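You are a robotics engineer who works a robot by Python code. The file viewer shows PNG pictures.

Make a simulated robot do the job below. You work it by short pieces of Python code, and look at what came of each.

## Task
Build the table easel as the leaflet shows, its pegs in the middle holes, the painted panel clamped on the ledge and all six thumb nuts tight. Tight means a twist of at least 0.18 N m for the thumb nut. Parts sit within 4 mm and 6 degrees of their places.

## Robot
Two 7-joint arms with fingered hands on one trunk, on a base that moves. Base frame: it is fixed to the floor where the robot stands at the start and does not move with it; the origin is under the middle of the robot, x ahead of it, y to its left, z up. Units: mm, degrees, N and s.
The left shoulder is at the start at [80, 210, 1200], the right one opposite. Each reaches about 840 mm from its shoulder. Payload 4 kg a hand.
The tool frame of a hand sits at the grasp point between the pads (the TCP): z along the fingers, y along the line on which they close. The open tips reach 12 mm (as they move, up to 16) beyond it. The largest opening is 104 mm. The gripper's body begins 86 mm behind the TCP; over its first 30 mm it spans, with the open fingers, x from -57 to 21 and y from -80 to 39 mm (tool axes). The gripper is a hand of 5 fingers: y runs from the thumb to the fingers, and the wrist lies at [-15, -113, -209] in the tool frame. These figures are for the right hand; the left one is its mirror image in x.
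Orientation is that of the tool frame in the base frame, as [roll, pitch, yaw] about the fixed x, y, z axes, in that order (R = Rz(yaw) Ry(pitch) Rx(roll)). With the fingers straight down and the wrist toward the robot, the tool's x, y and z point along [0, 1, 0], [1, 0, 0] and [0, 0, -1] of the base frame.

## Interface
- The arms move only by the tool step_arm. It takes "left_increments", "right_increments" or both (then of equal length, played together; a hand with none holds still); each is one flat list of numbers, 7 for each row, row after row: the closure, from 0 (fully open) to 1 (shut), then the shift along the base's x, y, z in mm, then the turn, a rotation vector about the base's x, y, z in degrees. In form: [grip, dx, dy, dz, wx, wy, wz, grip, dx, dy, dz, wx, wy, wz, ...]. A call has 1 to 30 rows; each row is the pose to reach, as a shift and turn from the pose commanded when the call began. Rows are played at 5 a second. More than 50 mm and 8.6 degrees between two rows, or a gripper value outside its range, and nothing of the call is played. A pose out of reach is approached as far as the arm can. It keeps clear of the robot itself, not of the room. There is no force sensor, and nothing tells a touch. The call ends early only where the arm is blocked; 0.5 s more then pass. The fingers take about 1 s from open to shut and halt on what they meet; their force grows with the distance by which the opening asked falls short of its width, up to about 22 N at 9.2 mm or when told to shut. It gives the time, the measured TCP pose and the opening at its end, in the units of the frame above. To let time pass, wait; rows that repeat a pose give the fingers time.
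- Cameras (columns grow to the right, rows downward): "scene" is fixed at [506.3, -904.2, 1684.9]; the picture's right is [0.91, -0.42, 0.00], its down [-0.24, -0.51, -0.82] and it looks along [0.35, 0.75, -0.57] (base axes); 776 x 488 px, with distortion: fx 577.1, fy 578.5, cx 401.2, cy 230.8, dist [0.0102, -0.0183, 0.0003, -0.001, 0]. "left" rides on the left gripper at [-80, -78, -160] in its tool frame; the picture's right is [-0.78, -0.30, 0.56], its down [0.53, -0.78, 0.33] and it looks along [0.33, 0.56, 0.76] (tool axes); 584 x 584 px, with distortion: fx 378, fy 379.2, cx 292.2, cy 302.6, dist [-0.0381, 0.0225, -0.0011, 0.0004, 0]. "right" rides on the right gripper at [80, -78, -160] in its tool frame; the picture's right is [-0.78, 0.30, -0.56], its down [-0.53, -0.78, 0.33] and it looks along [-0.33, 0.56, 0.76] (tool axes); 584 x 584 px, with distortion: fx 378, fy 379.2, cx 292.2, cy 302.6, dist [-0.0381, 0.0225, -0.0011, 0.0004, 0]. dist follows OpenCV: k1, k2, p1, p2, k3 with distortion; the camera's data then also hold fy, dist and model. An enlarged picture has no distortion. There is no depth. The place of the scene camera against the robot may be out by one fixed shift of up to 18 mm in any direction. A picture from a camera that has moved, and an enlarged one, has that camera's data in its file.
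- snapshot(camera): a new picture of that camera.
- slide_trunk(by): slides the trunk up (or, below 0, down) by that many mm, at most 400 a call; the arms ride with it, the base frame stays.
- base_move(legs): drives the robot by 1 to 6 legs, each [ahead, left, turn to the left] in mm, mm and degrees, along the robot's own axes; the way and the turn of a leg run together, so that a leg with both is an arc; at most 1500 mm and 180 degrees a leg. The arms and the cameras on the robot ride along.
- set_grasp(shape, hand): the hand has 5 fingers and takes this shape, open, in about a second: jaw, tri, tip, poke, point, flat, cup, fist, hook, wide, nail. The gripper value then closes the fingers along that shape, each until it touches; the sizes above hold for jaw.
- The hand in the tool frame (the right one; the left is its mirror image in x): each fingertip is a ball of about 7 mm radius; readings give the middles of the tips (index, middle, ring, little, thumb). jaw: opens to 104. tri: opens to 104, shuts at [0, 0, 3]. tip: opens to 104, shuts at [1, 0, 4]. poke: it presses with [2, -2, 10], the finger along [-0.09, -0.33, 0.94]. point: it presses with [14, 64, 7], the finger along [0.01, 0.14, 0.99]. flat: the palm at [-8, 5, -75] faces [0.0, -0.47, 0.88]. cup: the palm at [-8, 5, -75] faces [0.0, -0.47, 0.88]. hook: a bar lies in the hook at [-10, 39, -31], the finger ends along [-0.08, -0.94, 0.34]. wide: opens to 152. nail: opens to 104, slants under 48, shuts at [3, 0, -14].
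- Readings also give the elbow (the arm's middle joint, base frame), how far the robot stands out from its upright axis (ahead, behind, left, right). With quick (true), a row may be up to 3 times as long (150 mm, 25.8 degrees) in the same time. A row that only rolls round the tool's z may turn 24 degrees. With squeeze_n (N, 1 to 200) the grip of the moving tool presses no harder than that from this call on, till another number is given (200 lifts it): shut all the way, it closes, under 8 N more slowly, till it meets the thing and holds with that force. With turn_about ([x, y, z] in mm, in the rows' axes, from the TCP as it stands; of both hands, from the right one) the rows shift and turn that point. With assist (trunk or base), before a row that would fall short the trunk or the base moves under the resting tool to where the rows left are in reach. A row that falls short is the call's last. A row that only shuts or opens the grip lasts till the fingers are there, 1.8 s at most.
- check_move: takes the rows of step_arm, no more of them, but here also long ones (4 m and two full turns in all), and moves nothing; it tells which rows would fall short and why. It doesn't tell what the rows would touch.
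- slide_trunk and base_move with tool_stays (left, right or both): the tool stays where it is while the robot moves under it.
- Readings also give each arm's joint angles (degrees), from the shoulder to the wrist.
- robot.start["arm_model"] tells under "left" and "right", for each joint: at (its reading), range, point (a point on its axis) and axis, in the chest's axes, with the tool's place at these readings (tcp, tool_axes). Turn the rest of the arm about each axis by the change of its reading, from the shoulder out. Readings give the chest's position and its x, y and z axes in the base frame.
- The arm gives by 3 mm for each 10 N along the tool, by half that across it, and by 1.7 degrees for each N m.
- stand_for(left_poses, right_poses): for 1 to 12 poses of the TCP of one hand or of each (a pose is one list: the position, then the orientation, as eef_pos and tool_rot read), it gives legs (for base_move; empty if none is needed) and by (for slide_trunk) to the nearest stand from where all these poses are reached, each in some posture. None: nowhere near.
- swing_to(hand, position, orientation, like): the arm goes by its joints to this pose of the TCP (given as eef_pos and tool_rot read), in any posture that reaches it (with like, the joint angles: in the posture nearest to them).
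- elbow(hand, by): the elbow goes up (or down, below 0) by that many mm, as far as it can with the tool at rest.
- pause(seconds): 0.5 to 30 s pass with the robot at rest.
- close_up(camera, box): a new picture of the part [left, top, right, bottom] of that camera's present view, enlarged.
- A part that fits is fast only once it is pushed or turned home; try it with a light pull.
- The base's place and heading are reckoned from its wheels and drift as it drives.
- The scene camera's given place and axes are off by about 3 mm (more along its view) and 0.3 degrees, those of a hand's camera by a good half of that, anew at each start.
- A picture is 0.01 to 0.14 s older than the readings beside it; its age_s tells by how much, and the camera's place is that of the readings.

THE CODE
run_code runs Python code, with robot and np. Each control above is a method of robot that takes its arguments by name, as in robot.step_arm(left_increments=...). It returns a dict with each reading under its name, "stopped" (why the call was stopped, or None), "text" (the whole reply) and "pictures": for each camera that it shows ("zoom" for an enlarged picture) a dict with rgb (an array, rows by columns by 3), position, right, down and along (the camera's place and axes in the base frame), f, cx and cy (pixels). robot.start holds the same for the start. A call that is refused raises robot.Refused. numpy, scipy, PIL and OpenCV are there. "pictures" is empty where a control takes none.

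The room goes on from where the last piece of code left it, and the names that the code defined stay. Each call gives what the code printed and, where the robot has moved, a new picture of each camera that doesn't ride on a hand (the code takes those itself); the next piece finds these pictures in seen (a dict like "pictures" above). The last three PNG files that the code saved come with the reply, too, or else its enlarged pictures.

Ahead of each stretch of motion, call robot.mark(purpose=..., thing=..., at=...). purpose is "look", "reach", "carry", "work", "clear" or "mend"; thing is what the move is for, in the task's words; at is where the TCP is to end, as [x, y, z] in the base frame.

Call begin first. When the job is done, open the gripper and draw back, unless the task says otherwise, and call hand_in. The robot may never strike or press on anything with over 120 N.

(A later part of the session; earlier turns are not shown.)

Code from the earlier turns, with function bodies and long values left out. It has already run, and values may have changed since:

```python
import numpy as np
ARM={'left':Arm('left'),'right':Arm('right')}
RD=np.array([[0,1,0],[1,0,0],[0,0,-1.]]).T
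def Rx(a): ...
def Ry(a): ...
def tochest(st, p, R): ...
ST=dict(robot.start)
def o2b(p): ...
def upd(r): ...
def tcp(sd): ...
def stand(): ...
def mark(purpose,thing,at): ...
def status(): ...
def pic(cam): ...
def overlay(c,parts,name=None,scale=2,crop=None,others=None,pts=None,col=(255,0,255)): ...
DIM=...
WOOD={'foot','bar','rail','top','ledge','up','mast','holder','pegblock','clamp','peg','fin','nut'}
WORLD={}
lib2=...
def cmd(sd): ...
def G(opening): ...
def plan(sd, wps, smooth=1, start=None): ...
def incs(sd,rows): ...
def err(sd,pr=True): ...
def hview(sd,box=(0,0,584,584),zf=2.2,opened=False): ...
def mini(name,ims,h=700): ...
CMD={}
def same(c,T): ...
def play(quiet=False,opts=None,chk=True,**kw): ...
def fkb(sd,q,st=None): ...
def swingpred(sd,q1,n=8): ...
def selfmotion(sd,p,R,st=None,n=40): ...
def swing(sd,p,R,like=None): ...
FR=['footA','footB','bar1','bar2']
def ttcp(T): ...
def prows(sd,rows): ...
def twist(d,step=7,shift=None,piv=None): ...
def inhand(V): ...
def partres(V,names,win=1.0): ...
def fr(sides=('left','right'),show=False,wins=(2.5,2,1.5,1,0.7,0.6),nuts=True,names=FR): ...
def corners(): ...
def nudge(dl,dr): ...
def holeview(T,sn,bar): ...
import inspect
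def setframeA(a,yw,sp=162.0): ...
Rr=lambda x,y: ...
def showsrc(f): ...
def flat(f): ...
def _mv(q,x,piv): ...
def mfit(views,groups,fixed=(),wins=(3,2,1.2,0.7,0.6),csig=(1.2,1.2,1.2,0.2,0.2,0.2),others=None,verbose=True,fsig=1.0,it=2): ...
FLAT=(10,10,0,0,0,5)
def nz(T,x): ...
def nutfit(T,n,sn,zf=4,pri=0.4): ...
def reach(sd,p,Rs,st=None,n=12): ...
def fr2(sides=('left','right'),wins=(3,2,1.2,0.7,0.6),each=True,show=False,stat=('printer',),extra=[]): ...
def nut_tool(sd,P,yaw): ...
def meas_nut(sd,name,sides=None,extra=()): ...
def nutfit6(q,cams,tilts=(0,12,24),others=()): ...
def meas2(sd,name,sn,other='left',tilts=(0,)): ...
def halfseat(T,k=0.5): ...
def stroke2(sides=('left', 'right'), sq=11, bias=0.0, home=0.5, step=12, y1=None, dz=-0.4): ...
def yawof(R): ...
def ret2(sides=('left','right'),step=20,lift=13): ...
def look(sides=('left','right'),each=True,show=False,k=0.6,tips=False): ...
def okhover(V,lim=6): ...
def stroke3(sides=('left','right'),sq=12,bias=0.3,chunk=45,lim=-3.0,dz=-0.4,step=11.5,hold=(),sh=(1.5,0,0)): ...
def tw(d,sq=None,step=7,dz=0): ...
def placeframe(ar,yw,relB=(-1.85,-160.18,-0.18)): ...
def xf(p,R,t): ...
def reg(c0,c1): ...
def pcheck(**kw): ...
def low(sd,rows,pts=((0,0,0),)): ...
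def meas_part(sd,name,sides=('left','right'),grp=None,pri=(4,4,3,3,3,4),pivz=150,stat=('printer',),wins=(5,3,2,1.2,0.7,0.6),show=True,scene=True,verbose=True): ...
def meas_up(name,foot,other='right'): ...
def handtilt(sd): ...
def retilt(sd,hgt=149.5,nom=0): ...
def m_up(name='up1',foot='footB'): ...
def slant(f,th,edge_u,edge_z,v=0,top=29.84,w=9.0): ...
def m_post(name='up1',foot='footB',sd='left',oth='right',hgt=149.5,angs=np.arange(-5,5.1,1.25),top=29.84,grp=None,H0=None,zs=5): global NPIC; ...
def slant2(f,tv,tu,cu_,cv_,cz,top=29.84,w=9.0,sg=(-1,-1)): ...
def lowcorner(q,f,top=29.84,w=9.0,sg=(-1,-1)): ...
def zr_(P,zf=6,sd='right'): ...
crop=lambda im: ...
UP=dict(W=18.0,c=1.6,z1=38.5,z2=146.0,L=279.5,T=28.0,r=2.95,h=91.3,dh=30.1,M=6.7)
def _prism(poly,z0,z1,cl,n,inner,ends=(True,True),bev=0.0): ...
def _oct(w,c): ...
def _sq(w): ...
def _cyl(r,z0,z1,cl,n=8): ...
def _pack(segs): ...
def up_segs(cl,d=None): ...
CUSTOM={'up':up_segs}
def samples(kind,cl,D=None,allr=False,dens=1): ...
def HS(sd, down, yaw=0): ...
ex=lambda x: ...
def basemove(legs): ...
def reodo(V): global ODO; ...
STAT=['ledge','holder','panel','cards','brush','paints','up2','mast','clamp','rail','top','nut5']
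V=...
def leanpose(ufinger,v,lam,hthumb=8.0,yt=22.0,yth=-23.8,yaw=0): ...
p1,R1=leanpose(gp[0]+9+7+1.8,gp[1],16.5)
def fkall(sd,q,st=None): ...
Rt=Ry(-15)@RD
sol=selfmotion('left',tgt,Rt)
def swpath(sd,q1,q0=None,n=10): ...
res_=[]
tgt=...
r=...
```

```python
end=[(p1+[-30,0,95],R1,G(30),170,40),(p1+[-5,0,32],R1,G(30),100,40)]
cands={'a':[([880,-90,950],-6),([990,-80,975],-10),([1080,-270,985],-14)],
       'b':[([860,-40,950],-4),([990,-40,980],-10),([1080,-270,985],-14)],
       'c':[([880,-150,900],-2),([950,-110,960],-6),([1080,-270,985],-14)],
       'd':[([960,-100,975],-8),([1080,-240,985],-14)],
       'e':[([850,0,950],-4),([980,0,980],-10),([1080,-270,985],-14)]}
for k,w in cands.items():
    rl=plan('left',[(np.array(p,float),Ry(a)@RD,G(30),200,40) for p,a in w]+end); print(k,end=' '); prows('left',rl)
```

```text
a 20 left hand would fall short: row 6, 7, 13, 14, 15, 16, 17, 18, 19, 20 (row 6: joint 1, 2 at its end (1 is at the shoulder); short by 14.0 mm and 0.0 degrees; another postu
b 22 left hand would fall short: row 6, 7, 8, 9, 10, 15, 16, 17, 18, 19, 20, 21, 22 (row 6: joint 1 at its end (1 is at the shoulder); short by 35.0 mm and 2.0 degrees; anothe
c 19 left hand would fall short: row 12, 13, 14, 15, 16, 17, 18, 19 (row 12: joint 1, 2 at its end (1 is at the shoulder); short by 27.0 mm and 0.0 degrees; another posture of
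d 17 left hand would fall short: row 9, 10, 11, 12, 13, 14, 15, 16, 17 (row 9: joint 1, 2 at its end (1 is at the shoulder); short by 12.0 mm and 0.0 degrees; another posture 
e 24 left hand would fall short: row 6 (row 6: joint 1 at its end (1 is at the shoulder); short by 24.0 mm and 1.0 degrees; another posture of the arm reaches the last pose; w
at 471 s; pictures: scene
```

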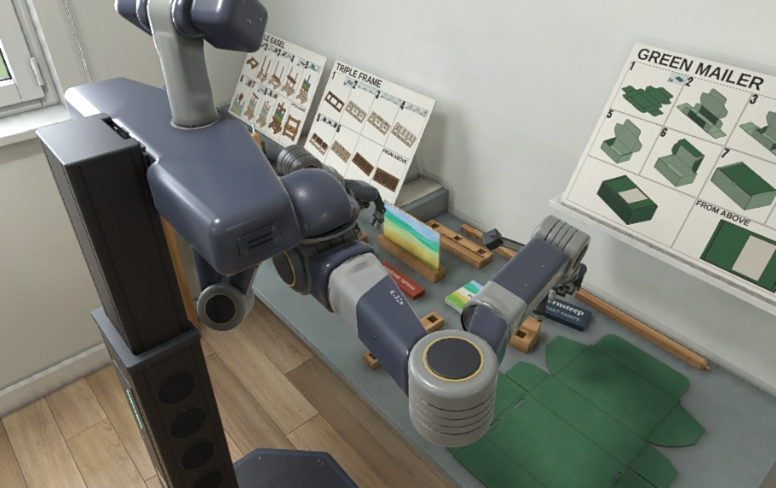

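```python
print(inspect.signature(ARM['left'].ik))
def iks(sd,p,R,seed,st=None):
    st=stand() if st is None else st
    q,e=ARM[sd].ik(*tochest(st,np.array(p,float),R),np.array(seed,float),it=80,center=False) if 'center' in inspect.signature(ARM[sd].ik).parameters else ARM[sd].ik(*tochest(st,np.array(p,float),R),np.array(seed,float),it=80)
    return q,e
res_=[]
for tgt in([880,-150,1000],[900,-120,1020],[920,-150,1040],[880,-100,1000],[940,-170,1050],[900,-180,1060]):
    for sd_ in([60,15,-110,130,-20,-100,40],[40,25,-100,125,-10,-100,50],[20,25,-70,125,-10,-100,50],[50,40,-110,125,0,-100,70],[10,15,-50,125,-20,-100,30]):
        s_,e=iks('left',tgt,Ry(-14)@RD,sd_)
        if np.max(e)>2 or s_[1]<6: continue
        P,E=swpath('left',s_); m=np.minimum(s_-ARM['left'].rng[:,0],ARM['left'].rng[:,1]-s_).min()
        res_.append((round(P[:,2].min()),tgt,np.round(s_).astype(int).tolist(),round(m),E[-1].round().tolist(),P[:,0].max().round()))
res_.sort(key=lambda r:-r[0])
for r in res_[:16]: print(r)
```

```text
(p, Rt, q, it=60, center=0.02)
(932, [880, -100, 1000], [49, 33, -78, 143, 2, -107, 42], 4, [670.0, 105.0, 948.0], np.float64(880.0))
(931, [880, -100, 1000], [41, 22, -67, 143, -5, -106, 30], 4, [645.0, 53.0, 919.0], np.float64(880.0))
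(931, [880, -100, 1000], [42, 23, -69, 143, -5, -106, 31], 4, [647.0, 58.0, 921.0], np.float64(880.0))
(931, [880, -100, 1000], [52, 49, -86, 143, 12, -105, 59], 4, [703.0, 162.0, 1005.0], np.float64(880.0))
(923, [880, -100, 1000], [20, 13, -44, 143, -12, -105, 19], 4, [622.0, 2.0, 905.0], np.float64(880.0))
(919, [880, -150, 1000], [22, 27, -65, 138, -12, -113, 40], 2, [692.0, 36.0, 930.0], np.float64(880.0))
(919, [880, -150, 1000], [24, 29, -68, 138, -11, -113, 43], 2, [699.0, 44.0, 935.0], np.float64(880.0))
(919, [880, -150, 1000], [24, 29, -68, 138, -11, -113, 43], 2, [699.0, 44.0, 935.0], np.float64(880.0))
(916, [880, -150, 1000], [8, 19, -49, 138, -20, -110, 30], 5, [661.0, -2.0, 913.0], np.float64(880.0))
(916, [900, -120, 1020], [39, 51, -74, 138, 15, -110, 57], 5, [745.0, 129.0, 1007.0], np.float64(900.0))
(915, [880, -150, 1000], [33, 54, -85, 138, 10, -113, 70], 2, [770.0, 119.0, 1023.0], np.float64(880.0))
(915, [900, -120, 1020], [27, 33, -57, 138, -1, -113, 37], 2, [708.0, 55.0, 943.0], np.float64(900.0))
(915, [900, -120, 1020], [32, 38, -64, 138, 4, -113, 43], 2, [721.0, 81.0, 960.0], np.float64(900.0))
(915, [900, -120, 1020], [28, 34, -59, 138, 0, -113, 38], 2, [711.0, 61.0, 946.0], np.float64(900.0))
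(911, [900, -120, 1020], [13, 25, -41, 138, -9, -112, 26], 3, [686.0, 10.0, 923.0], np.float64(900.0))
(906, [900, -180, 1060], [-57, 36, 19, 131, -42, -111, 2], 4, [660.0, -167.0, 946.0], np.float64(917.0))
at 471 s; pictures: none, as the robot has not moved
```

```python
def okrows(**kw):
    n=max(len(r) for r in kw.values()); kw={sd:r+[r[-1]]*(n-len(r)) for sd,r in kw.items()}; st=int(np.ceil(n/30))
    t=robot.check_move(**{sd+'_increments':incs(sd,rows[::-1][::st][::-1]) for sd,rows in kw.items()})['text']; return 'every row is in reach' in t,t.split('\n')[0]
found=[]
for w1,a1,r1 in [([840,-60,940],0,0),([830,-20,930],0,0),([820,-100,910],0,0),([840,20,945],0,0),([860,-120,940],-5,-20),([870,-130,960],-5,-30),([850,-100,950],0,-25),([840,-150,920],0,-20),([860,-160,960],-4,-35)]:
    for w2,a2 in [([980,-40,980],-10),([980,-110,985],-10),([960,20,975],-8)]:
        rl=plan('left',[(np.array(w1,float),Rx(r1)@Ry(a1)@RD,G(30),170,36),(np.array(w2,float),Rx(r1*0.8)@Ry(a2)@RD,G(30),170,36),(np.array([1085,-260,985.]),Ry(-14)@RD,G(30),200,40)]+end)
        ok,t=okrows(left=rl); print(w1,r1,w2,len(rl),'OK' if ok else t[28:95])
        if ok: found.append((len(rl),w1,r1,w2,rl))
```

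```text
[840, -60, 940] 0 [980, -40, 980] 23 row 7, 8, 9, 10, 11, 16, 17, 18, 19, 20, 21, 22, 23 (row 7: joint 1
[840, -60, 940] 0 [980, -110, 985] 22 row 14, 15, 16, 17, 18, 19, 20, 21, 22 (row 14: joint 1, 2 at its e
[840, -60, 940] 0 [960, 20, 975] 25 row 6, 7, 8, 9, 10, 11, 12, 13, 14, 18, 19, 20, 21, 22, 23, 24, 25 
[830, -20, 930] 0 [980, -40, 980] 25 OK
[830, -20, 930] 0 [980, -110, 985] 24 OK
[830, -20, 930] 0 [960, 20, 975] 26 OK
[820, -100, 910] 0 [980, -40, 980] 24 OK
[820, -100, 910] 0 [980, -110, 985] 22 OK
[820, -100, 910] 0 [960, 20, 975] 26 OK
[840, 20, 945] 0 [980, -40, 980] 26 row 6 (row 6: joint 1 at its end (1 is at the shoulder); short by 1
[840, 20, 945] 0 [980, -110, 985] 26 row 6, 7, 8, 9, 10, 11, 18, 19, 20, 21, 22, 23, 24, 25, 26 (row 6: 
[840, 20, 945] 0 [960, 20, 975] 27 row 6, 7 (row 6: joint 1 at its end (1 is at the shoulder); short b
[860, -120, 940] -20 [980, -40, 980] 22 OK
[860, -120, 940] -20 [980, -110, 985] 20 OK
[860, -120, 940] -20 [960, 20, 975] 25 OK
[870, -130, 960] -30 [980, -40, 980] 23 OK
[870, -130, 960] -30 [980, -110, 985] 21 OK
[870, -130, 960] -30 [960, 20, 975] 26 OK
[850, -100, 950] -25 [980, -40, 980] 23 OK
[850, -100, 950] -25 [980, -110, 985] 21 OK
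[850, -100, 950] -25 [960, 20, 975] 25 OK
[840, -150, 920] -20 [980, -40, 980] 24 OK
[840, -150, 920] -20 [980, -110, 985] 21 OK
[840, -150, 920] -20 [960, 20, 975] 26 OK
[860, -160, 960] -35 [980, -40, 980] 25 OK
[860, -160, 960] -35 [980, -110, 985] 22 OK
[860, -160, 960] -35 [960, 20, 975] 28 OK
at 471 s; pictures: scene
```

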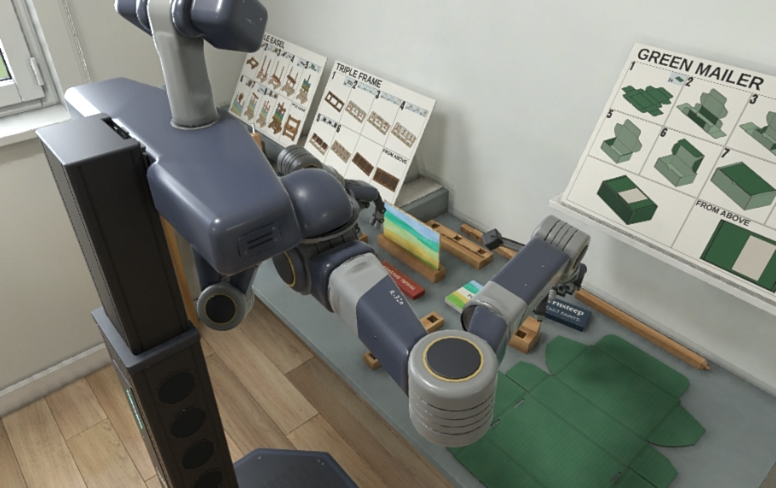

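```python
def trunk(by,**kw):
    z0=ST['chest position'][2]; r=upd(robot.slide_trunk(by=float(by),**kw)); stay=kw.get('tool_stays')
    for sd in CMD:
        if stay not in(sd,'both'): p,R=CMD[sd]; CMD[sd]=(p+[0,0,by],R)
        err(sd)
    print('chest',z0,'->',ST['chest position'][2]); return r
rl=[f for f in found if f[1]==[850,-100,950] and f[3]==[980,-110,985]][0][4]
trunk(50)
rl=[(p+[0,0,50],R,g) for p,R,g in rl]; rl+=[rl[-1]]
play(left=rl); status()
def armpts(sd):
    p,R=tcp(sd); wr=p+R@[15 if sd=='left' else -15,-113,-209]; return o2b(ST[sd+'_elbow']),wr
el,wr=armpts('left'); print('elbow',el.round(),'wrist',wr.round(),'forearm over panel',(el+(wr-el)*(1017-el[0])/(wr[0]-el[0])).round())
V=[hview('left'),hview('right',opened=True)]
V=mfit(V,[('up2',(1,1,0,0,0,0.5))],['ledge','nut5','paints','cards','holder','clamp'],wins=(4,3,2,1.2,0.7),csig=(2,2,2,0.25,0.25,0.25))
mini('a.png',[overlay(same(pic('left'),V[0]),[WORLD[k] for k in('up2','ledge','nut5')],scale=1.2),pic('right')['rgb']],700)
```

```text
left at [871.5, -192.0, 1023.8] off [1.2, -1.9, -2.0] [0.08, -0.02, 0.08] open 28.4 q [82, -28, -119, 131, -45, -94, 6] t 471.9
right at [935.9, -610.5, 1047.3] off [3.4, 0.9, -1.4] [-0.06, -0.12, -0.03] open 43.9 q [92, 91, -89, 103, 101, -55, -17] t 471.9
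chest 1199.8 -> 1249.3
joint angles: [106.9, -25.0, -90.1, 136.8, 8.1, -106.0, -10.9]
left_elbow: [604.9, 20.4, 975.9]
left hand out of reach, approached as far as the arm can: row 5 (row 5: joint 1 at its end (1 is at the shoulder); short by 6.0 mm and 0.0 degrees)
right_eef_pos: [1062.6, -319.0, 1047.9]
right_tool_rot: [179.9, -0.2, 131.6]
right_opening: 43.9
right_shape: tri
right_fingertips: [[7.9, 28.7, 3.9], [-9.0, 29.5, 4.1], [-24.6, -6.9, -55.3], [-36.4, -7.6, -62.4], [-1.1, -30.6, 3.2]]
right_joint angles: [92.6, 90.7, -88.8, 103.2, 101.4, -55.2, -17.5]
right_elbow: [727.3, -559.1, 1254.9]
left joints allow a turn about the tool's z of: [0.0, -90.0]
trunk travel left (down, up): [-625.0, 215.0]
robot x, y, heading: [538.2, -85.5, 16.7]
stands out: [502.0, 270.0, 291.0, 565.0]
chest position: [540.0, -87.0, 1249.3]
chest axes: [[0.9579, 0.287, -0.0018], [-0.287, 0.9579, 0.0018], [0.0023, -0.0012, 1.0]]
left at [871.1, -104.8, 1005.0] off [-335.4, 222.9, 105.4] [-23.66, 14.78, -3.11] open 28.4 q [107, -25, -90, 137, 8, -106, -11] t 473.3
Traceback (most recent call last):
  File "code211", line 11, in <module>
    play(left=rl); status()
    ~~~~^^^^^^^^^
  File "code30", line 17, in play
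    raise RuntimeError('stopped')
RuntimeError: stopped
at 473 s; pictures: scene
```

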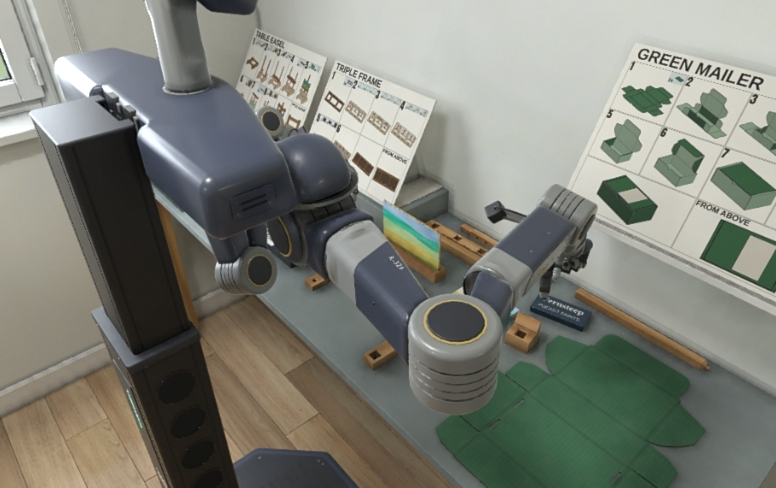

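```python
status(); res_=[]
for tgt in([900,-100,1030],[940,-120,1040],[980,-140,1050],[940,-80,1020],[900,-60,1010],[1000,-180,1060],[960,-160,1070]):
  for rx in(-24,-10):
    for sd_ in([60,25,-90,130,0,-100,30],[40,35,-80,125,0,-100,40],[20,30,-60,115,-10,-100,40],[50,50,-100,125,10,-100,60],[10,50,-70,110,10,-95,60]):
        s_,e=iks('left',tgt,Rx(rx)@Ry(-8)@RD,sd_)
        if np.max(e)>2 or s_[1]<15: continue
        P,E=swpath('left',s_); m=np.minimum(s_-ARM['left'].rng[:,0],ARM['left'].rng[:,1]-s_).min()
        if m>6: res_.append((round(P[:,2].min()),tgt,rx,np.round(s_).astype(int).tolist(),round(m),E[-1].round().tolist(),P[np.argmin(P[:,2])].round().tolist(),s_))
res_.sort(key=lambda r:-r[0])
for r in res_[:16]: print(r[:-1])
```

```text
left [ 871.06 -104.84 1005.  ] rot [-23.8   -1.48   0.32] open 28.4 tri q [107, -25, -90, 137, 8, -106, -11] elb [595.0, -156.0, 976.0]
right [ 935.65 -612.49 1047.9 ] rot [ 0.22 -0.05 24.91] open 43.9 tri q [93, 91, -89, 103, 101, -55, -18] elb [546.0, -746.0, 1255.0]
stand [ 500.43 -238.19    0.01 1249.3 ] t 473.3
(1001, [900, -60, 1010], -24, [94, 51, -98, 133, 44, -62, 46], 13, [541.0, 205.0, 1065.0], [891.0, -75.0, 1001.0])
(999, [900, -60, 1010], -24, [97, 24, -88, 133, 39, -80, 25], 10, [544.0, 90.0, 976.0], [884.0, -80.0, 999.0])
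(998, [900, -100, 1030], -24, [81, 46, -91, 136, 37, -73, 54], 11, [593.0, 186.0, 1040.0], [879.0, -86.0, 998.0])
(997, [900, -60, 1010], -24, [95, 18, -84, 133, 37, -84, 20], 12, [550.0, 58.0, 963.0], [884.0, -78.0, 997.0])
(997, [900, -60, 1010], -24, [95, 17, -83, 133, 37, -84, 19], 12, [551.0, 55.0, 962.0], [884.0, -78.0, 997.0])
(995, [900, -100, 1030], -24, [77, 23, -78, 136, 31, -86, 35], 11, [585.0, 87.0, 973.0], [872.0, -93.0, 995.0])
(993, [900, -100, 1030], -24, [74, 19, -73, 136, 29, -88, 30], 11, [585.0, 63.0, 964.0], [869.0, -95.0, 993.0])
(992, [900, -100, 1030], -24, [73, 18, -72, 136, 29, -89, 30], 11, [585.0, 58.0, 962.0], [868.0, -95.0, 992.0])
(988, [900, -60, 1010], -10, [80, 52, -94, 136, 30, -77, 52], 11, [599.0, 207.0, 1066.0], [876.0, -71.0, 988.0])
(986, [900, -60, 1010], -10, [80, 31, -85, 136, 24, -87, 33], 11, [585.0, 124.0, 991.0], [872.0, -72.0, 986.0])
(985, [940, -80, 1020], -24, [78, 48, -87, 127, 41, -68, 49], 20, [604.0, 193.0, 1049.0], [891.0, -81.0, 985.0])
(985, [900, -60, 1010], -10, [78, 23, -80, 136, 21, -90, 25], 11, [583.0, 85.0, 972.0], [869.0, -75.0, 985.0])
(985, [900, -60, 1010], -10, [78, 24, -81, 136, 22, -90, 26], 11, [583.0, 91.0, 974.0], [870.0, -74.0, 985.0])
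(982, [900, -100, 1030], -10, [63, 49, -85, 136, 27, -90, 58], 11, [662.0, 182.0, 1053.0], [860.0, -85.0, 982.0])
(981, [940, -120, 1040], -24, [65, 46, -79, 129, 35, -77, 56], 18, [652.0, 171.0, 1038.0], [879.0, -91.0, 981.0])
(979, [900, -100, 1030], -10, [59, 34, -76, 136, 19, -96, 43], 11, [644.0, 120.0, 998.0], [853.0, -90.0, 979.0])
at 473 s; pictures: none, as the robot has not moved
```

```python
r=[r for r in res_ if r[1]==[940,-120,1040] and r[2]==-24][0]
swing('left',np.array(r[1],float),Rx(-24)@Ry(-8)@RD,like=r[-1]); status()
rl=plan('left',[(np.array([1085,-260,1020.]),Rx(-6)@Ry(-14)@RD,G(30),200,40),(p1+[-30,0,135],R1,G(30),170,40),(p1+[-8,0,82],R1,G(30),120,40)]); rl+=[rl[-1]]
play(left=rl); status()
def armpts(sd):
    p,R=tcp(sd); wr=p+R@[15 if sd=='left' else -15,-113,-209]; return o2b(ST[sd+'_elbow']),wr
el,wr=armpts('left'); print('elbow',el.round(),'wrist',wr.round(),'forearm over panel',(el+(wr-el)*(1017-el[0])/(wr[0]-el[0])).round())
```

```text
Traceback (most recent call last):
  File "code213", line 3, in <module>
    swing('left',np.array(r[1],float),Rx(-24)@Ry(-8)@RD,like=r[-1]); status()
    ~~~~~^^^^^^^^^^^^^^^^^^^^^^^^^^^^^^^^^^^^^^^^^^^^^^^^^^^^^^^^^^
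  File "code48", line 6, in swing
    r=upd(robot.swing_to(**kw)); CMD[sd]=(b2o(p),b2oR(R)); err(sd); return r
          ~~~~~~~~~~~~~~^^^^^^
Refused: it found no way there; nothing moved
at 473 s; pictures: scene
```

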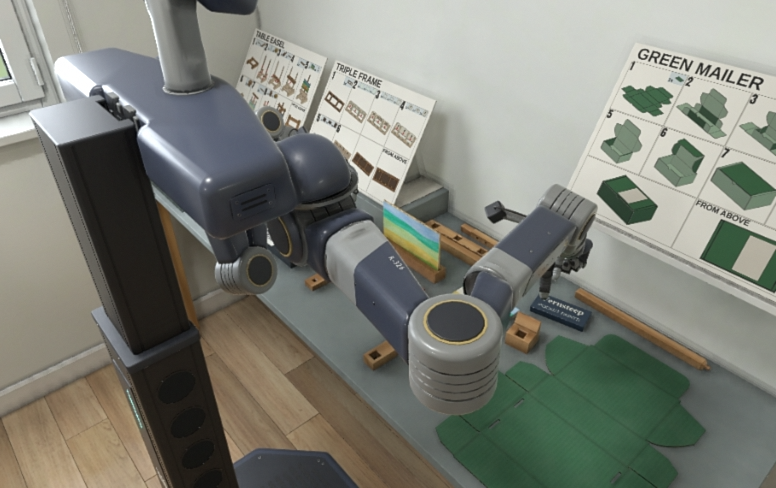

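```python
order=sorted([r for r in res_ if r[0]>=965],key=lambda r:-(r[1][0]+0.3*r[0]))
done=None
for r in order:
    P,E=swpath('left',r[-1])
    if (P[:,0]>975).any() and P[P[:,0]>975,2].min()<975: continue
    if np.linalg.norm(E[:,:2]-[822,181],axis=1).min()<125: continue
    try:
        swing('left',np.array(r[1],float),Rx(r[2])@Ry(-8)@RD,like=r[-1]); done=r; print('done',r[:-1]); break
    except robot.Refused as e: print('refused',r[1:4])
status()
```

```text
refused ([940, -80, 1020], -24, [78, 48, -87, 127, 41, -68, 49])
refused ([940, -120, 1040], -24, [65, 46, -79, 129, 35, -77, 56])
refused ([940, -80, 1020], -24, [73, 28, -72, 127, 36, -80, 33])
refused ([940, -80, 1020], -24, [70, 25, -68, 127, 34, -83, 30])
refused ([940, -120, 1040], -24, [58, 31, -67, 129, 30, -85, 43])
refused ([940, -80, 1020], -24, [68, 23, -66, 127, 34, -83, 28])
refused ([940, -120, 1040], -24, [54, 28, -62, 129, 28, -87, 40])
refused ([940, -120, 1040], -24, [52, 26, -59, 129, 28, -88, 38])
refused ([940, -80, 1020], -10, [65, 52, -84, 128, 31, -82, 53])
refused ([940, -80, 1020], -10, [61, 36, -73, 128, 24, -89, 39])
left at [940.2, -120.4, 1038.6] off [0.2, -0.4, -1.4] [0.1, -0.09, 0.15] open 28.4 q [41, 20, -45, 129, 24, -91, 31] t 475.9
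done (965, [940, -120, 1040], -24, [40, 20, -44, 129, 24, -91, 31], 18, [638.0, 40.0, 963.0], [864.0, -92.0, 965.0])
left [ 940.22 -120.36 1038.6 ] rot [-23.85  -8.     1.79] open 28.4 tri q [41, 20, -45, 129, 24, -91, 31] elb [637.0, 41.0, 964.0]
right [ 935.19 -610.89 1049.2 ] rot [ 0.12 -0.08 24.91] open 43.9 tri q [93, 91, -89, 103, 101, -55, -18] elb [546.0, -746.0, 1255.0]
stand [ 500.43 -238.19    0.01 1249.6 ] t 475.9
at 476 s; pictures: scene
```

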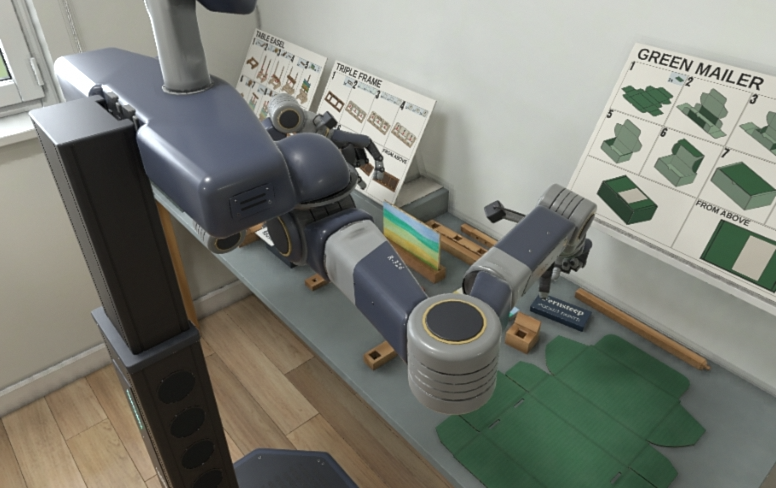

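```python
rl=plan('left',[(np.array([1085,-250,1020.]),Rx(-9)@Ry(-13)@RD,G(30),200,40),(p1+[-30,0,135],R1,G(30),170,40),(p1+[-8,0,82],R1,G(30),120,40)]); rl+=[rl[-1]]
play(left=rl); status()
def armpts(sd):
    p,R=tcp(sd); wr=p+R@[15 if sd=='left' else -15,-113,-209]; return o2b(ST[sd+'_elbow']),wr
el,wr=armpts('left'); print('elbow',el.round(),'wrist',wr.round(),'forearm over panel',(el+(wr-el)*(1017-el[0])/(wr[0]-el[0])).round())
V=[hview('left'),hview('right',opened=True)]
V=mfit(V,[('up2',(1,1,0,0,0,0.5))],['ledge','nut5','paints','cards','holder','clamp'],wins=(4,3,2,1.2,0.7),csig=(2,2,2,0.25,0.25,0.25))
mini('a.png',[overlay(same(pic('left'),V[0]),[WORLD[k] for k in('up2','ledge','nut5')],scale=1.2),pic('right')['rgb']],700)
```

```text
left at [1204.6, -328.0, 897.3] off [1.1, -0.2, -2.3] [0.2, 0.1, 0.01] open 28.4 q [-19, 60, -51, 32, -4, -49, 64] t 479.4
left [1204.62 -327.97  897.3 ] rot [  0.2  -16.4   -0.02] open 28.4 tri q [-19, 60, -51, 32, -4, -49, 64] elb [825.0, -96.0, 1094.0]
right [ 935.33 -611.14 1049.1 ] rot [ 0.12 -0.08 24.91] open 43.9 tri q [93, 91, -89, 104, 102, -55, -17] elb [543.0, -747.0, 1252.0]
stand [ 500.43 -238.19    0.01 1250.6 ] t 479.4
elbow [ 825.  -96. 1094.] wrist [1037. -314. 1066.] forearm over panel [1017. -293. 1069.]
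  left [-0.6, -0.59, -0.23, -0.1, 0.01, -0.01] {'up2': (386, 0.05), 'nut5': (100, 0.07), 'ledge': (180, 0.06)}
  right [0.26, 0.32, -1.12, 0.02, -0.1, 0.01] {'up2': (449, 0.08), 'ledge': (204, 0.12), 'nut5': (337, 0.14), 'paints': (303, 0.09), 'cards': (340, 0.06), 'holder': (40, 0.07), 'clamp': (262, 0.29)}
   up2 [1216.02, -161.96, 808.45] [90.0, 0.0, -0.09] d [-0.21, -0.24, 0.0, 0.0, 0.0, -0.0] sd [0.1, 0.09, 0.0, 0.0, 0.0, 0.03]
at 479 s; pictures: scene, a.png
```

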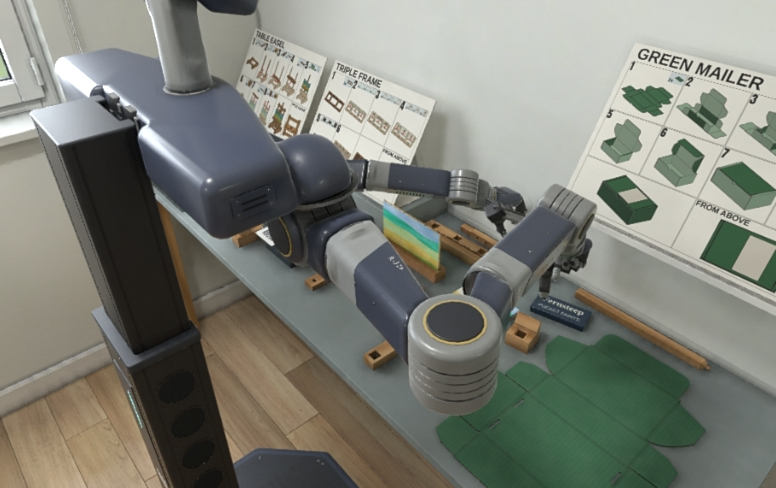

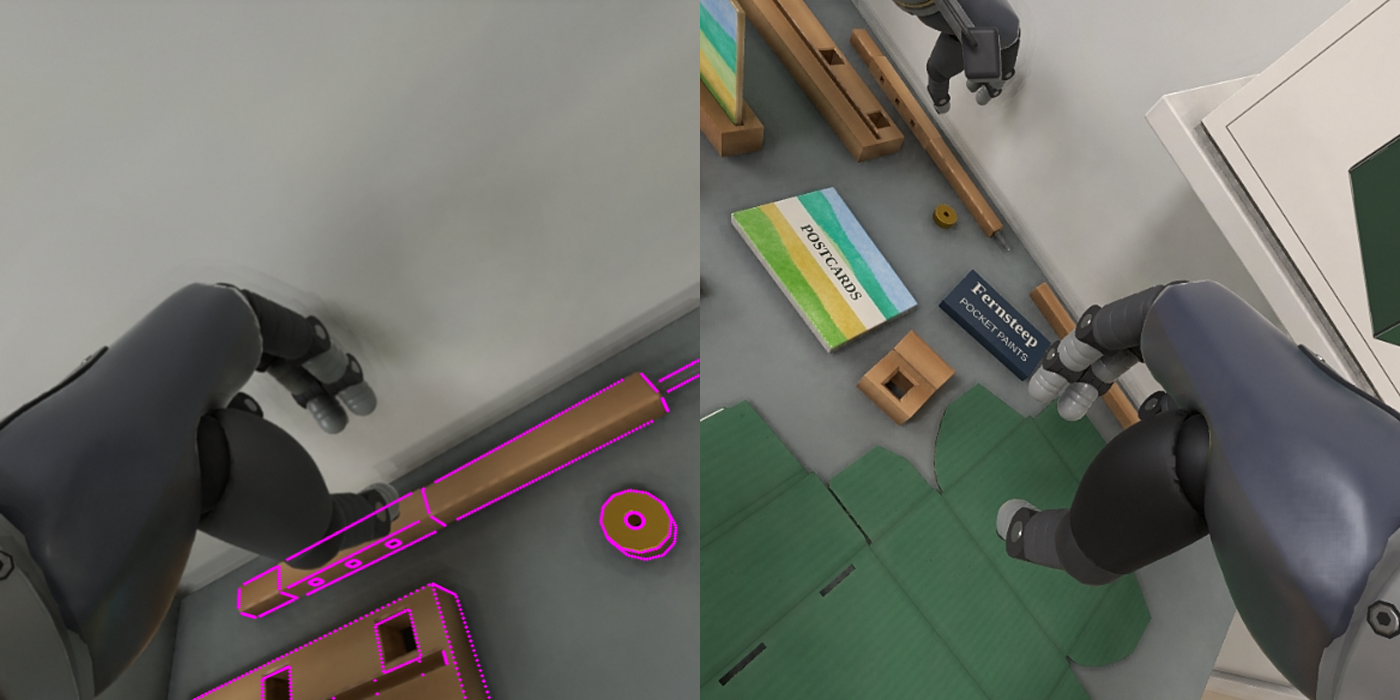

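```python
import inspect
status()
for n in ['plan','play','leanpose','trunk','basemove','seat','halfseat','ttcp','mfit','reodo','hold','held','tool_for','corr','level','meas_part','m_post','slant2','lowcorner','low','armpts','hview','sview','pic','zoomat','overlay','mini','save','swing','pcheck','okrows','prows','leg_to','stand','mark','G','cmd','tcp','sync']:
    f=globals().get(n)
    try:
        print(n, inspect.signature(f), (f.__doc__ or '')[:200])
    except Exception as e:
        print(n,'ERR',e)
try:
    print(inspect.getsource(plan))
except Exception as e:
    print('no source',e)
```

```text
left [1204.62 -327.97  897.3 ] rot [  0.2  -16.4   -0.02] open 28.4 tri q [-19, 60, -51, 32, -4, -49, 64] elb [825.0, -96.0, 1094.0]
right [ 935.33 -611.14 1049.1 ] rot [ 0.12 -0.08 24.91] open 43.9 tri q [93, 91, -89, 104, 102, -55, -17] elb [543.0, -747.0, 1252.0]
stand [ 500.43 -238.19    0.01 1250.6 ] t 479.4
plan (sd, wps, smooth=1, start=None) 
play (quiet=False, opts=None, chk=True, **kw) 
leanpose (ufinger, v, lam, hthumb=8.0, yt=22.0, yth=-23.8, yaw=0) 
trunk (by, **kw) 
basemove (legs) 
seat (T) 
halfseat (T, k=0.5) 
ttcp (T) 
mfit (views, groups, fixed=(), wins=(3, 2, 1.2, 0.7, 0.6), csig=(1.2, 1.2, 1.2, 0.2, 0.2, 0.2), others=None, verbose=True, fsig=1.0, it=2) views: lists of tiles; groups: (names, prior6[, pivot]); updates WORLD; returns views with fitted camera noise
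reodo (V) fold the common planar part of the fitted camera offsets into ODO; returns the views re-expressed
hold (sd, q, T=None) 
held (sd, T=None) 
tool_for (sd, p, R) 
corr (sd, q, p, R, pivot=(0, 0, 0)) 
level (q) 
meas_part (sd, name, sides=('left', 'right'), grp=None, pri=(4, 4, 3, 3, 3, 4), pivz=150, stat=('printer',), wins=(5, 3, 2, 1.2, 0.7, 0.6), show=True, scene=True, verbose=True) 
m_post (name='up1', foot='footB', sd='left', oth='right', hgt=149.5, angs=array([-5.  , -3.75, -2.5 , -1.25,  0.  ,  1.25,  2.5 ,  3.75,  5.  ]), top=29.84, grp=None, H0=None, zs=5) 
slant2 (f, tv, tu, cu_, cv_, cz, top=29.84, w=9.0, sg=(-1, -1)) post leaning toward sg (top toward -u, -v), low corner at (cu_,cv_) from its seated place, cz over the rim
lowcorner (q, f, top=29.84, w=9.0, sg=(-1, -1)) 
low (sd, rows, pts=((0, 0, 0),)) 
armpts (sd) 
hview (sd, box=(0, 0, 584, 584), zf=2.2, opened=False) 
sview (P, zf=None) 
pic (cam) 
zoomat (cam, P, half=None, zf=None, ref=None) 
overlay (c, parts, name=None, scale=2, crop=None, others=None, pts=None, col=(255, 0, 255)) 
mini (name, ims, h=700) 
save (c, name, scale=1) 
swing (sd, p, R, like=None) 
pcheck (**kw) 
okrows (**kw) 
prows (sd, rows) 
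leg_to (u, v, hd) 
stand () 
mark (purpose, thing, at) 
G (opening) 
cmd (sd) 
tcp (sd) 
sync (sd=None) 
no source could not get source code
at 479 s; pictures: none, as the robot has not moved
```

```python
print('p1',p1,'R1',np.round(R1,3))
print(cmd('left'), tcp('left'))
print(WORLD['up2'].__dict__ if hasattr(WORLD['up2'],'__dict__') else WORLD['up2'])
cs=robot.snapshot(camera='scene'); cl=robot.snapshot(camera='left')
from PIL import Image
Image.fromarray(cs['pictures']['scene']['rgb']).resize((1552,976)).save('s.png')
Image.fromarray(cl['pictures']['left']['rgb']).resize((1168,1168)).save('l.png')
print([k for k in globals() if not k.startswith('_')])
```

```text
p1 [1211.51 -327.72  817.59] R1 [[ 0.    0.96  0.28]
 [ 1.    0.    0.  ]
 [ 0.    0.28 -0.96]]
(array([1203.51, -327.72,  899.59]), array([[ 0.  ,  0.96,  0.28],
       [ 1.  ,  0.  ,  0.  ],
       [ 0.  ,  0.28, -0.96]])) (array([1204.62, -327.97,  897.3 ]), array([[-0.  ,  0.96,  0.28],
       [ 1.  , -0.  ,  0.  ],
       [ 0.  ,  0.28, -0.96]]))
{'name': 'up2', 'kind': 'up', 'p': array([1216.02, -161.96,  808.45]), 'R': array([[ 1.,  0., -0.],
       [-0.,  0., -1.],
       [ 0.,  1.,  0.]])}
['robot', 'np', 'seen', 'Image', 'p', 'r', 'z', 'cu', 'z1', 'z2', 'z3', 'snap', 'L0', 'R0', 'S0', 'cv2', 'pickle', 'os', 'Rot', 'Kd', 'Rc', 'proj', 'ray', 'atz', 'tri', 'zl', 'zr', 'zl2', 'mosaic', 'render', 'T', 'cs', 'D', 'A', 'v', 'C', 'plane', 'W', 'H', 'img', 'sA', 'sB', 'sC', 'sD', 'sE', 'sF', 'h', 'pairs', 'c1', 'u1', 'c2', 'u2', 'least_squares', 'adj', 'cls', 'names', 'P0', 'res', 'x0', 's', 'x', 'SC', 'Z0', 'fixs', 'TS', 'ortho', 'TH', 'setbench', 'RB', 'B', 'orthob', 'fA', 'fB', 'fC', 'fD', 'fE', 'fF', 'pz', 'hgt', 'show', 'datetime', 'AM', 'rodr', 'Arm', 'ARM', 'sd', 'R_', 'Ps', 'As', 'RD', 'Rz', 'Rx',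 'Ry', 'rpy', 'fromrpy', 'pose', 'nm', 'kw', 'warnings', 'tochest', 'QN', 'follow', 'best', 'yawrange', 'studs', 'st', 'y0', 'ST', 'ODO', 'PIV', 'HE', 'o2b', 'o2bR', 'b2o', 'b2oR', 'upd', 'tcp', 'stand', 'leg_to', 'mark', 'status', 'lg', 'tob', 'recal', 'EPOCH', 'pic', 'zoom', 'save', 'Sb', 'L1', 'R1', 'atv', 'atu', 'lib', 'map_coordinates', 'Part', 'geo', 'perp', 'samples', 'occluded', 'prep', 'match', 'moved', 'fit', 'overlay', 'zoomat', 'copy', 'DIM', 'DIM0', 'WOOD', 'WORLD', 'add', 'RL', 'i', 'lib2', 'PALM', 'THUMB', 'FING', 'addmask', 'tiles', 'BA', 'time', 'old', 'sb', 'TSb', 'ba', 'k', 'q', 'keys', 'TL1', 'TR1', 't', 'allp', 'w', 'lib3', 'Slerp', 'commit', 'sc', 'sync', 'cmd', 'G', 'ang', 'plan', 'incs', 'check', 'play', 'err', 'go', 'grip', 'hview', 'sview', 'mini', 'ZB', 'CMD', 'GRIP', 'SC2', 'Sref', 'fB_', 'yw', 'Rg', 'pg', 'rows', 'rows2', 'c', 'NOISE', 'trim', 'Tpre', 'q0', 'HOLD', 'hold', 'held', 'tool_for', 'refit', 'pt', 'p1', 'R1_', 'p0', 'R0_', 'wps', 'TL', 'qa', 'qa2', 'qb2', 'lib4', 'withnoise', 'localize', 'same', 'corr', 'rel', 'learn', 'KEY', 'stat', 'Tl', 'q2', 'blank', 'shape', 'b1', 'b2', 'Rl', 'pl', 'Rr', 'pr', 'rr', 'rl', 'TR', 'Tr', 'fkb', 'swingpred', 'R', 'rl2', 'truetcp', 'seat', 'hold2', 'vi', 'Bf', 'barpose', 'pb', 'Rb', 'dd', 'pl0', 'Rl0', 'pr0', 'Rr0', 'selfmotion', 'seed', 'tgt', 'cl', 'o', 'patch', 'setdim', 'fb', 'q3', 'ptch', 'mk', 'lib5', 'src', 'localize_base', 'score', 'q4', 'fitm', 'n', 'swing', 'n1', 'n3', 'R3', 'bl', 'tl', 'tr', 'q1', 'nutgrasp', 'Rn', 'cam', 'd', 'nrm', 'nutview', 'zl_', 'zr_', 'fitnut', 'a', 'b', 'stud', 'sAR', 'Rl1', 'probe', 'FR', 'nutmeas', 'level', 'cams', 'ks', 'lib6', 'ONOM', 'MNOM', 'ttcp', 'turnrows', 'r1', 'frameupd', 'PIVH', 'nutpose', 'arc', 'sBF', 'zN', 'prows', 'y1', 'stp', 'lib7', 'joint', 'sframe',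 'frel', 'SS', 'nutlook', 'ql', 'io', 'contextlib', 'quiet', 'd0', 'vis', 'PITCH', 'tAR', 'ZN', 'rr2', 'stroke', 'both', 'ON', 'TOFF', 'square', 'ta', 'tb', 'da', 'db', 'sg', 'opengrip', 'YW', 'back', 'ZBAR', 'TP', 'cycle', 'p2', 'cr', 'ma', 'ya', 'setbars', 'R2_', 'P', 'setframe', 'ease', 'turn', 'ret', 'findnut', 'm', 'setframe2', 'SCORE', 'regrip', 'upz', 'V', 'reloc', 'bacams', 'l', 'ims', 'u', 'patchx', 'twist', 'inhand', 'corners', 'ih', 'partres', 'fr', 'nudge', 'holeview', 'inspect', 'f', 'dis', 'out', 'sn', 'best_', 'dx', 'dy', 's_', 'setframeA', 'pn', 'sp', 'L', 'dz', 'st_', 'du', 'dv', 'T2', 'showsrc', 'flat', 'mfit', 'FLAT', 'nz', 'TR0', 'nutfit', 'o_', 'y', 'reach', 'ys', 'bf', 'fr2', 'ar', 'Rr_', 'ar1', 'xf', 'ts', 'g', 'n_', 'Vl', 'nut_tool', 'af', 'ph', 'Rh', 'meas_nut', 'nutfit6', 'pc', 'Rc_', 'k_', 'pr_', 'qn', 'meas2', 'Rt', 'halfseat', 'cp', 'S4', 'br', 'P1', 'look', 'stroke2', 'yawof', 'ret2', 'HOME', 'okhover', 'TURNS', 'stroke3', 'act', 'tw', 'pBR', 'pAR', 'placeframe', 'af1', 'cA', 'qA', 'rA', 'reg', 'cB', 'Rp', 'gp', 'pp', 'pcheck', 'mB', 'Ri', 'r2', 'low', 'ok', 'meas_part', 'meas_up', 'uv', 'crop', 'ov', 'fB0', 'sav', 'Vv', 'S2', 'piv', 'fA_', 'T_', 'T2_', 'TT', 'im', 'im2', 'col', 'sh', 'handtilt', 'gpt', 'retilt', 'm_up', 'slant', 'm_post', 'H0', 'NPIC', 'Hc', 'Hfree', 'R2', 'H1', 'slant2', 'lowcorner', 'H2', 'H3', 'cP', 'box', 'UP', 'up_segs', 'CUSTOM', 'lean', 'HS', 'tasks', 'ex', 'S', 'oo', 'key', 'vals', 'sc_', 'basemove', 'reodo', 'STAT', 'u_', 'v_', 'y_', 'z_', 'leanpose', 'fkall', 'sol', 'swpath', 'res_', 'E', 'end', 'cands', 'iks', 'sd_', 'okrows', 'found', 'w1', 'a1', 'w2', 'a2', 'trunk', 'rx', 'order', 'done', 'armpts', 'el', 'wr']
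at 479 s; pictures: s.png, l.png
```

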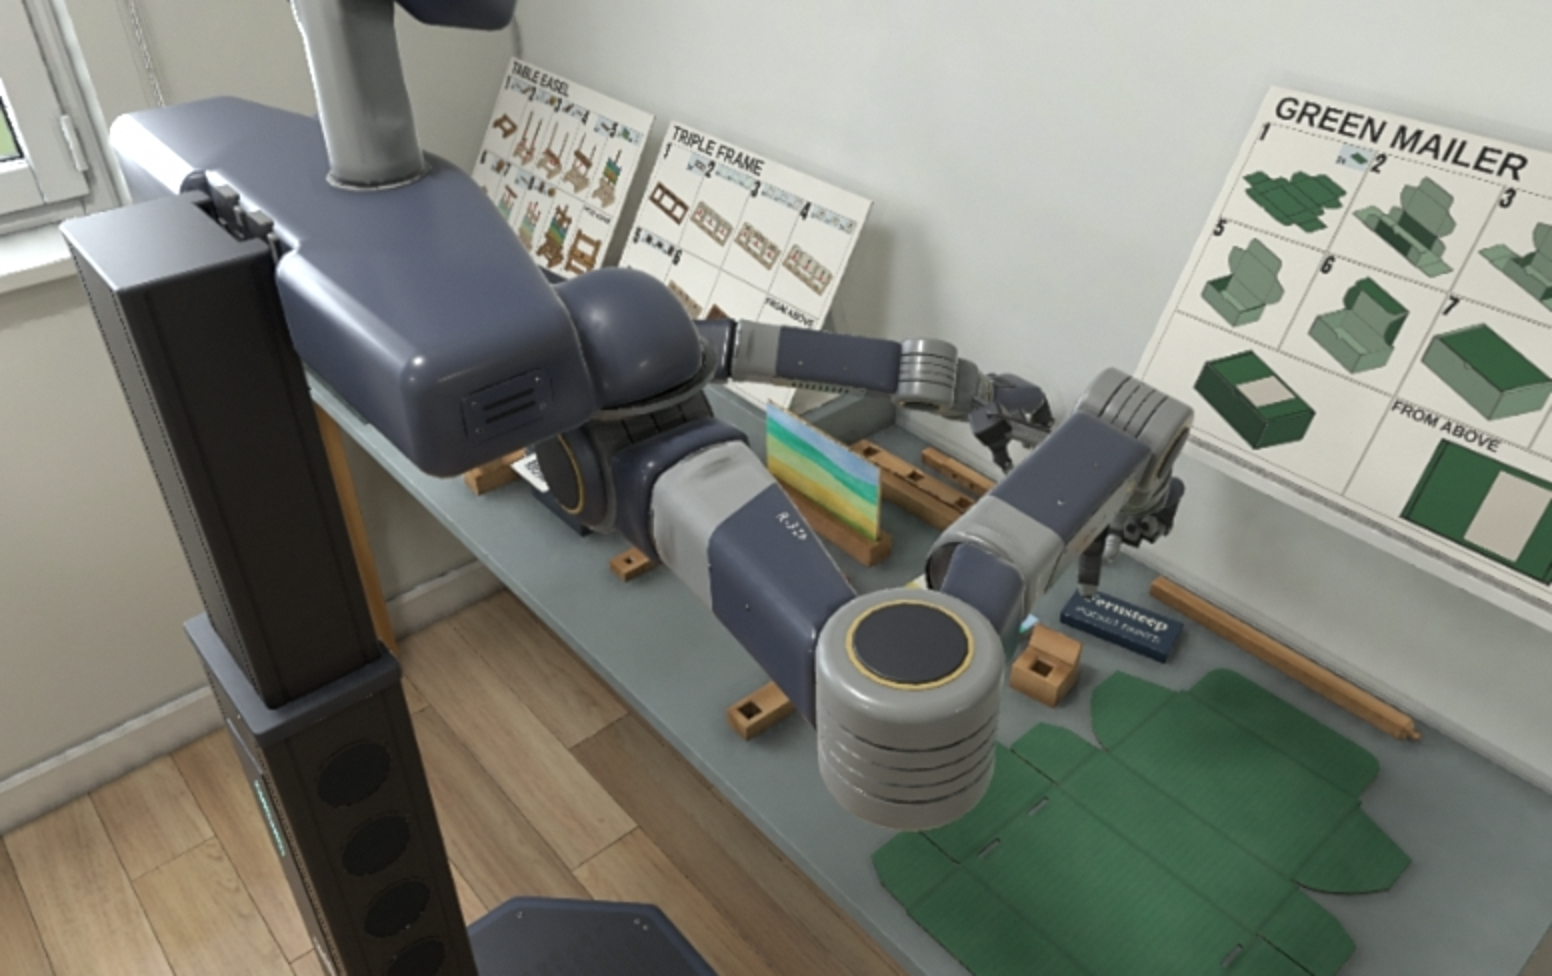

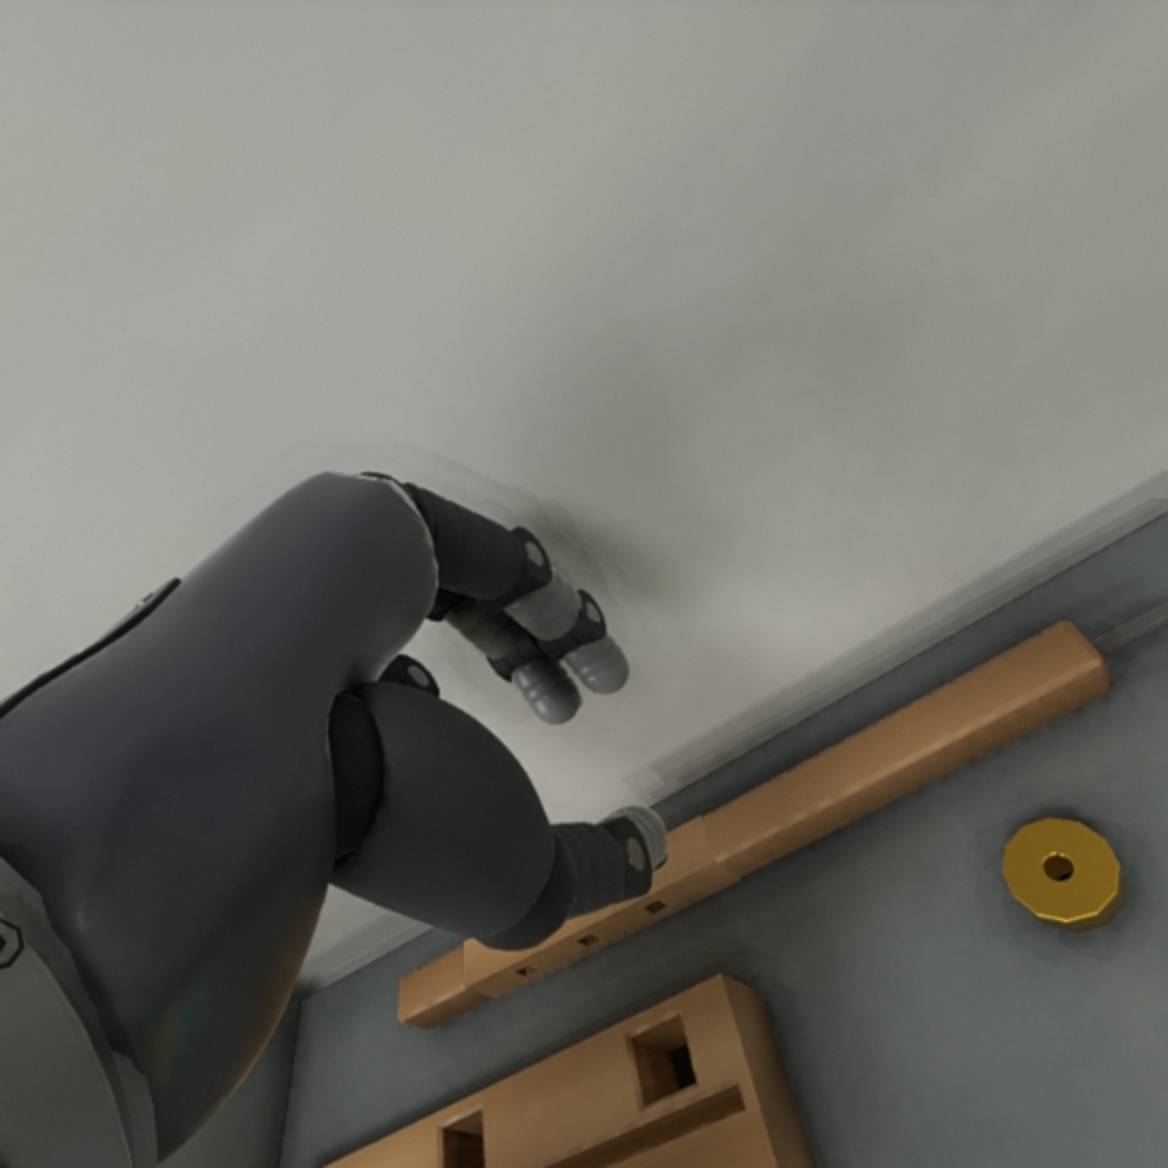

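```python
for k,q in WORLD.items(): print(q)
print({k:np.round(v,2).tolist() for k,v in DIM.items()} if isinstance(DIM,dict) else DIM)
print(UP, CUSTOM.keys(), FLAT, FR, STAT, WOOD)
print(lib2[:3500])
```

```text
footA p=[823.33, 340.81, 799.95] yaw=-0.06 zaxis=[0.0, 0.0]
footB p=[821.65, 180.69, 799.95] yaw=-0.36 zaxis=[0.0, 0.0]
bar1 p=[896.39, 259.74, 829.79] yaw=-0.51 zaxis=[0.0, 0.0]
bar2 p=[748.23, 261.81, 829.79] yaw=-0.75 zaxis=[0.0, 0.0]
rail p=[816.68, -373.4, 799.95] yaw=89.44 zaxis=[0.0, 0.0]
top p=[864.03, -89.23, 799.95] yaw=90.11 zaxis=[0.0, 0.0]
ledge p=[1150.42, -202.76, 799.95] yaw=1.94 zaxis=[0.0, 0.0]
up1 p=[821.88, 180.38, 803.8] yaw=-0.14 zaxis=[-0.0, 0.1]
up2 p=[1216.02, -161.96, 808.45] yaw=-0.09 zaxis=[-0.002, -1.0, 0.0]
mast p=[1217.87, -524.08, 808.45] yaw=0.14 zaxis=[0.003, -1.0, 0.0]
nut1 p=[748.48, 180.96, 841.94] yaw=23.89 zaxis=[0.0, 0.0]
nut2 p=[749.79, 340.7, 841.94] yaw=13.49 zaxis=[0.0, 0.0]
nut3 p=[898.19, 340.87, 841.94] yaw=19.55 zaxis=[0.0, 0.0]
nut4 p=[896.88, 180.36, 841.94] yaw=33.44 zaxis=[0.0, 0.0]
nut5 p=[1164.11, -401.85, 799.95] yaw=7.56 zaxis=[0.0, 0.0]
nut6 p=[1078.0, -112.0, 799.95] yaw=0.00 zaxis=[0.0, 0.0]
holder p=[1016.33, -170.42, 799.95] yaw=0.18 zaxis=[0.0, 0.0]
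panel p=[1016.82, -169.75, 809.95] yaw=0.03 zaxis=[0.0, 0.0]
pegblock p=[968.88, 7.12, 799.95] yaw=0.08 zaxis=[0.0, 0.0]
peg1 p=[968.85, 32.22, 819.95] yaw=0.00 zaxis=[0.0, 0.0]
peg2 p=[968.99, -17.97, 819.95] yaw=0.00 zaxis=[0.0, 0.0]
printer p=[828.28, 58.6, 799.95] yaw=0.47 zaxis=[0.0, 0.0]
brush p=[938.61, -213.75, 799.95] yaw=-0.08 zaxis=[0.0, 0.0]
cards p=[1018.93, -407.18, 799.95] yaw=0.13 zaxis=[0.0, 0.0]
paints p=[1136.33, -536.51, 799.95] yaw=15.16 zaxis=[0.0, 0.0]
clamp p=[993.83, -535.85, 830.95] yaw=-168.87 zaxis=[0.0, 0.0, -1.0]
fin p=[970.33, 381.12, 799.95] yaw=0.00 zaxis=[0.0, 0.0]
Traceback (most recent call last):
  File "code221", line 2, in <module>
    print({k:np.round(v,2).tolist() for k,v in DIM.items()} if isinstance(DIM,dict) else DIM)
             ~~~~~~~~^^^^^
TypeError: unsupported operand type(s) for *: 'dict' and 'float'
at 479 s; pictures: none, as the robot has not moved
```

```python
print(len(V),[ (v[0]['cam'],np.round(v[0].get('x',0),2).tolist()) for v in V])
halfseat(V[0],0.6) if V[0][0]['cam']=='left' else None
mark('reach','second upright',p1)
trunk(-50)
print(cmd('left')[0], armpts('left'))
TL=hview('left')
V=mfit([TL],[(['up2'],FLAT)],fixed=['ledge','nut5'],csig=(2,2,2,.25,.25,.25))
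print(ttcp(V[0]))
c=same(pic('left'),V[0])
overlay(c,[WORLD['up2'],WORLD['ledge']],'a.png',scale=2)
```

```text
2 [('left', [-0.6, -0.59, -0.23, -0.1, 0.01, -0.01]), ('right', [0.26, 0.32, -1.12, 0.02, -0.1, 0.01])]
left at [1202.7, -327.3, 847.4] off [-0.4, -0.2, -0.8] [0.02, 0.05, 0.08] open 28.4 q [-18, 61, -53, 33, -3, -50, 65] t 480.6
right at [935.5, -611.1, 999.5] off [2.9, 0.3, 0.8] [-0.06, -0.12, -0.03] open 43.9 q [93, 91, -89, 104, 102, -55, -17] t 480.6
chest 1250.6 -> 1200.2
[1203.12 -327.06  848.21] (array([ 826.37,  -91.64, 1041.2 ]), array([1035.32, -312.9 , 1016.04]))
  left [-0.52, -1.11, -0.04, 0.24, -0.07, 0.06] {'up2': (307, 0.06), 'nut5': (158, 0.05), 'ledge': (168, 0.05)}
   up2 [1215.78, -162.31, 808.45] [90.0, 0.0, -0.08] d [-0.24, -0.35, 0.0, 0.0, 0.0, 0.0] sd [0.15, 0.13, 0.0, 0.0, 0.0, 0.04]
(array([1202.1 , -326.43,  847.55]), array([[ 0.  ,  0.96,  0.28],
       [ 1.  , -0.  ,  0.  ],
       [ 0.  ,  0.28, -0.96]]))
at 481 s; pictures: scene, a.png
```

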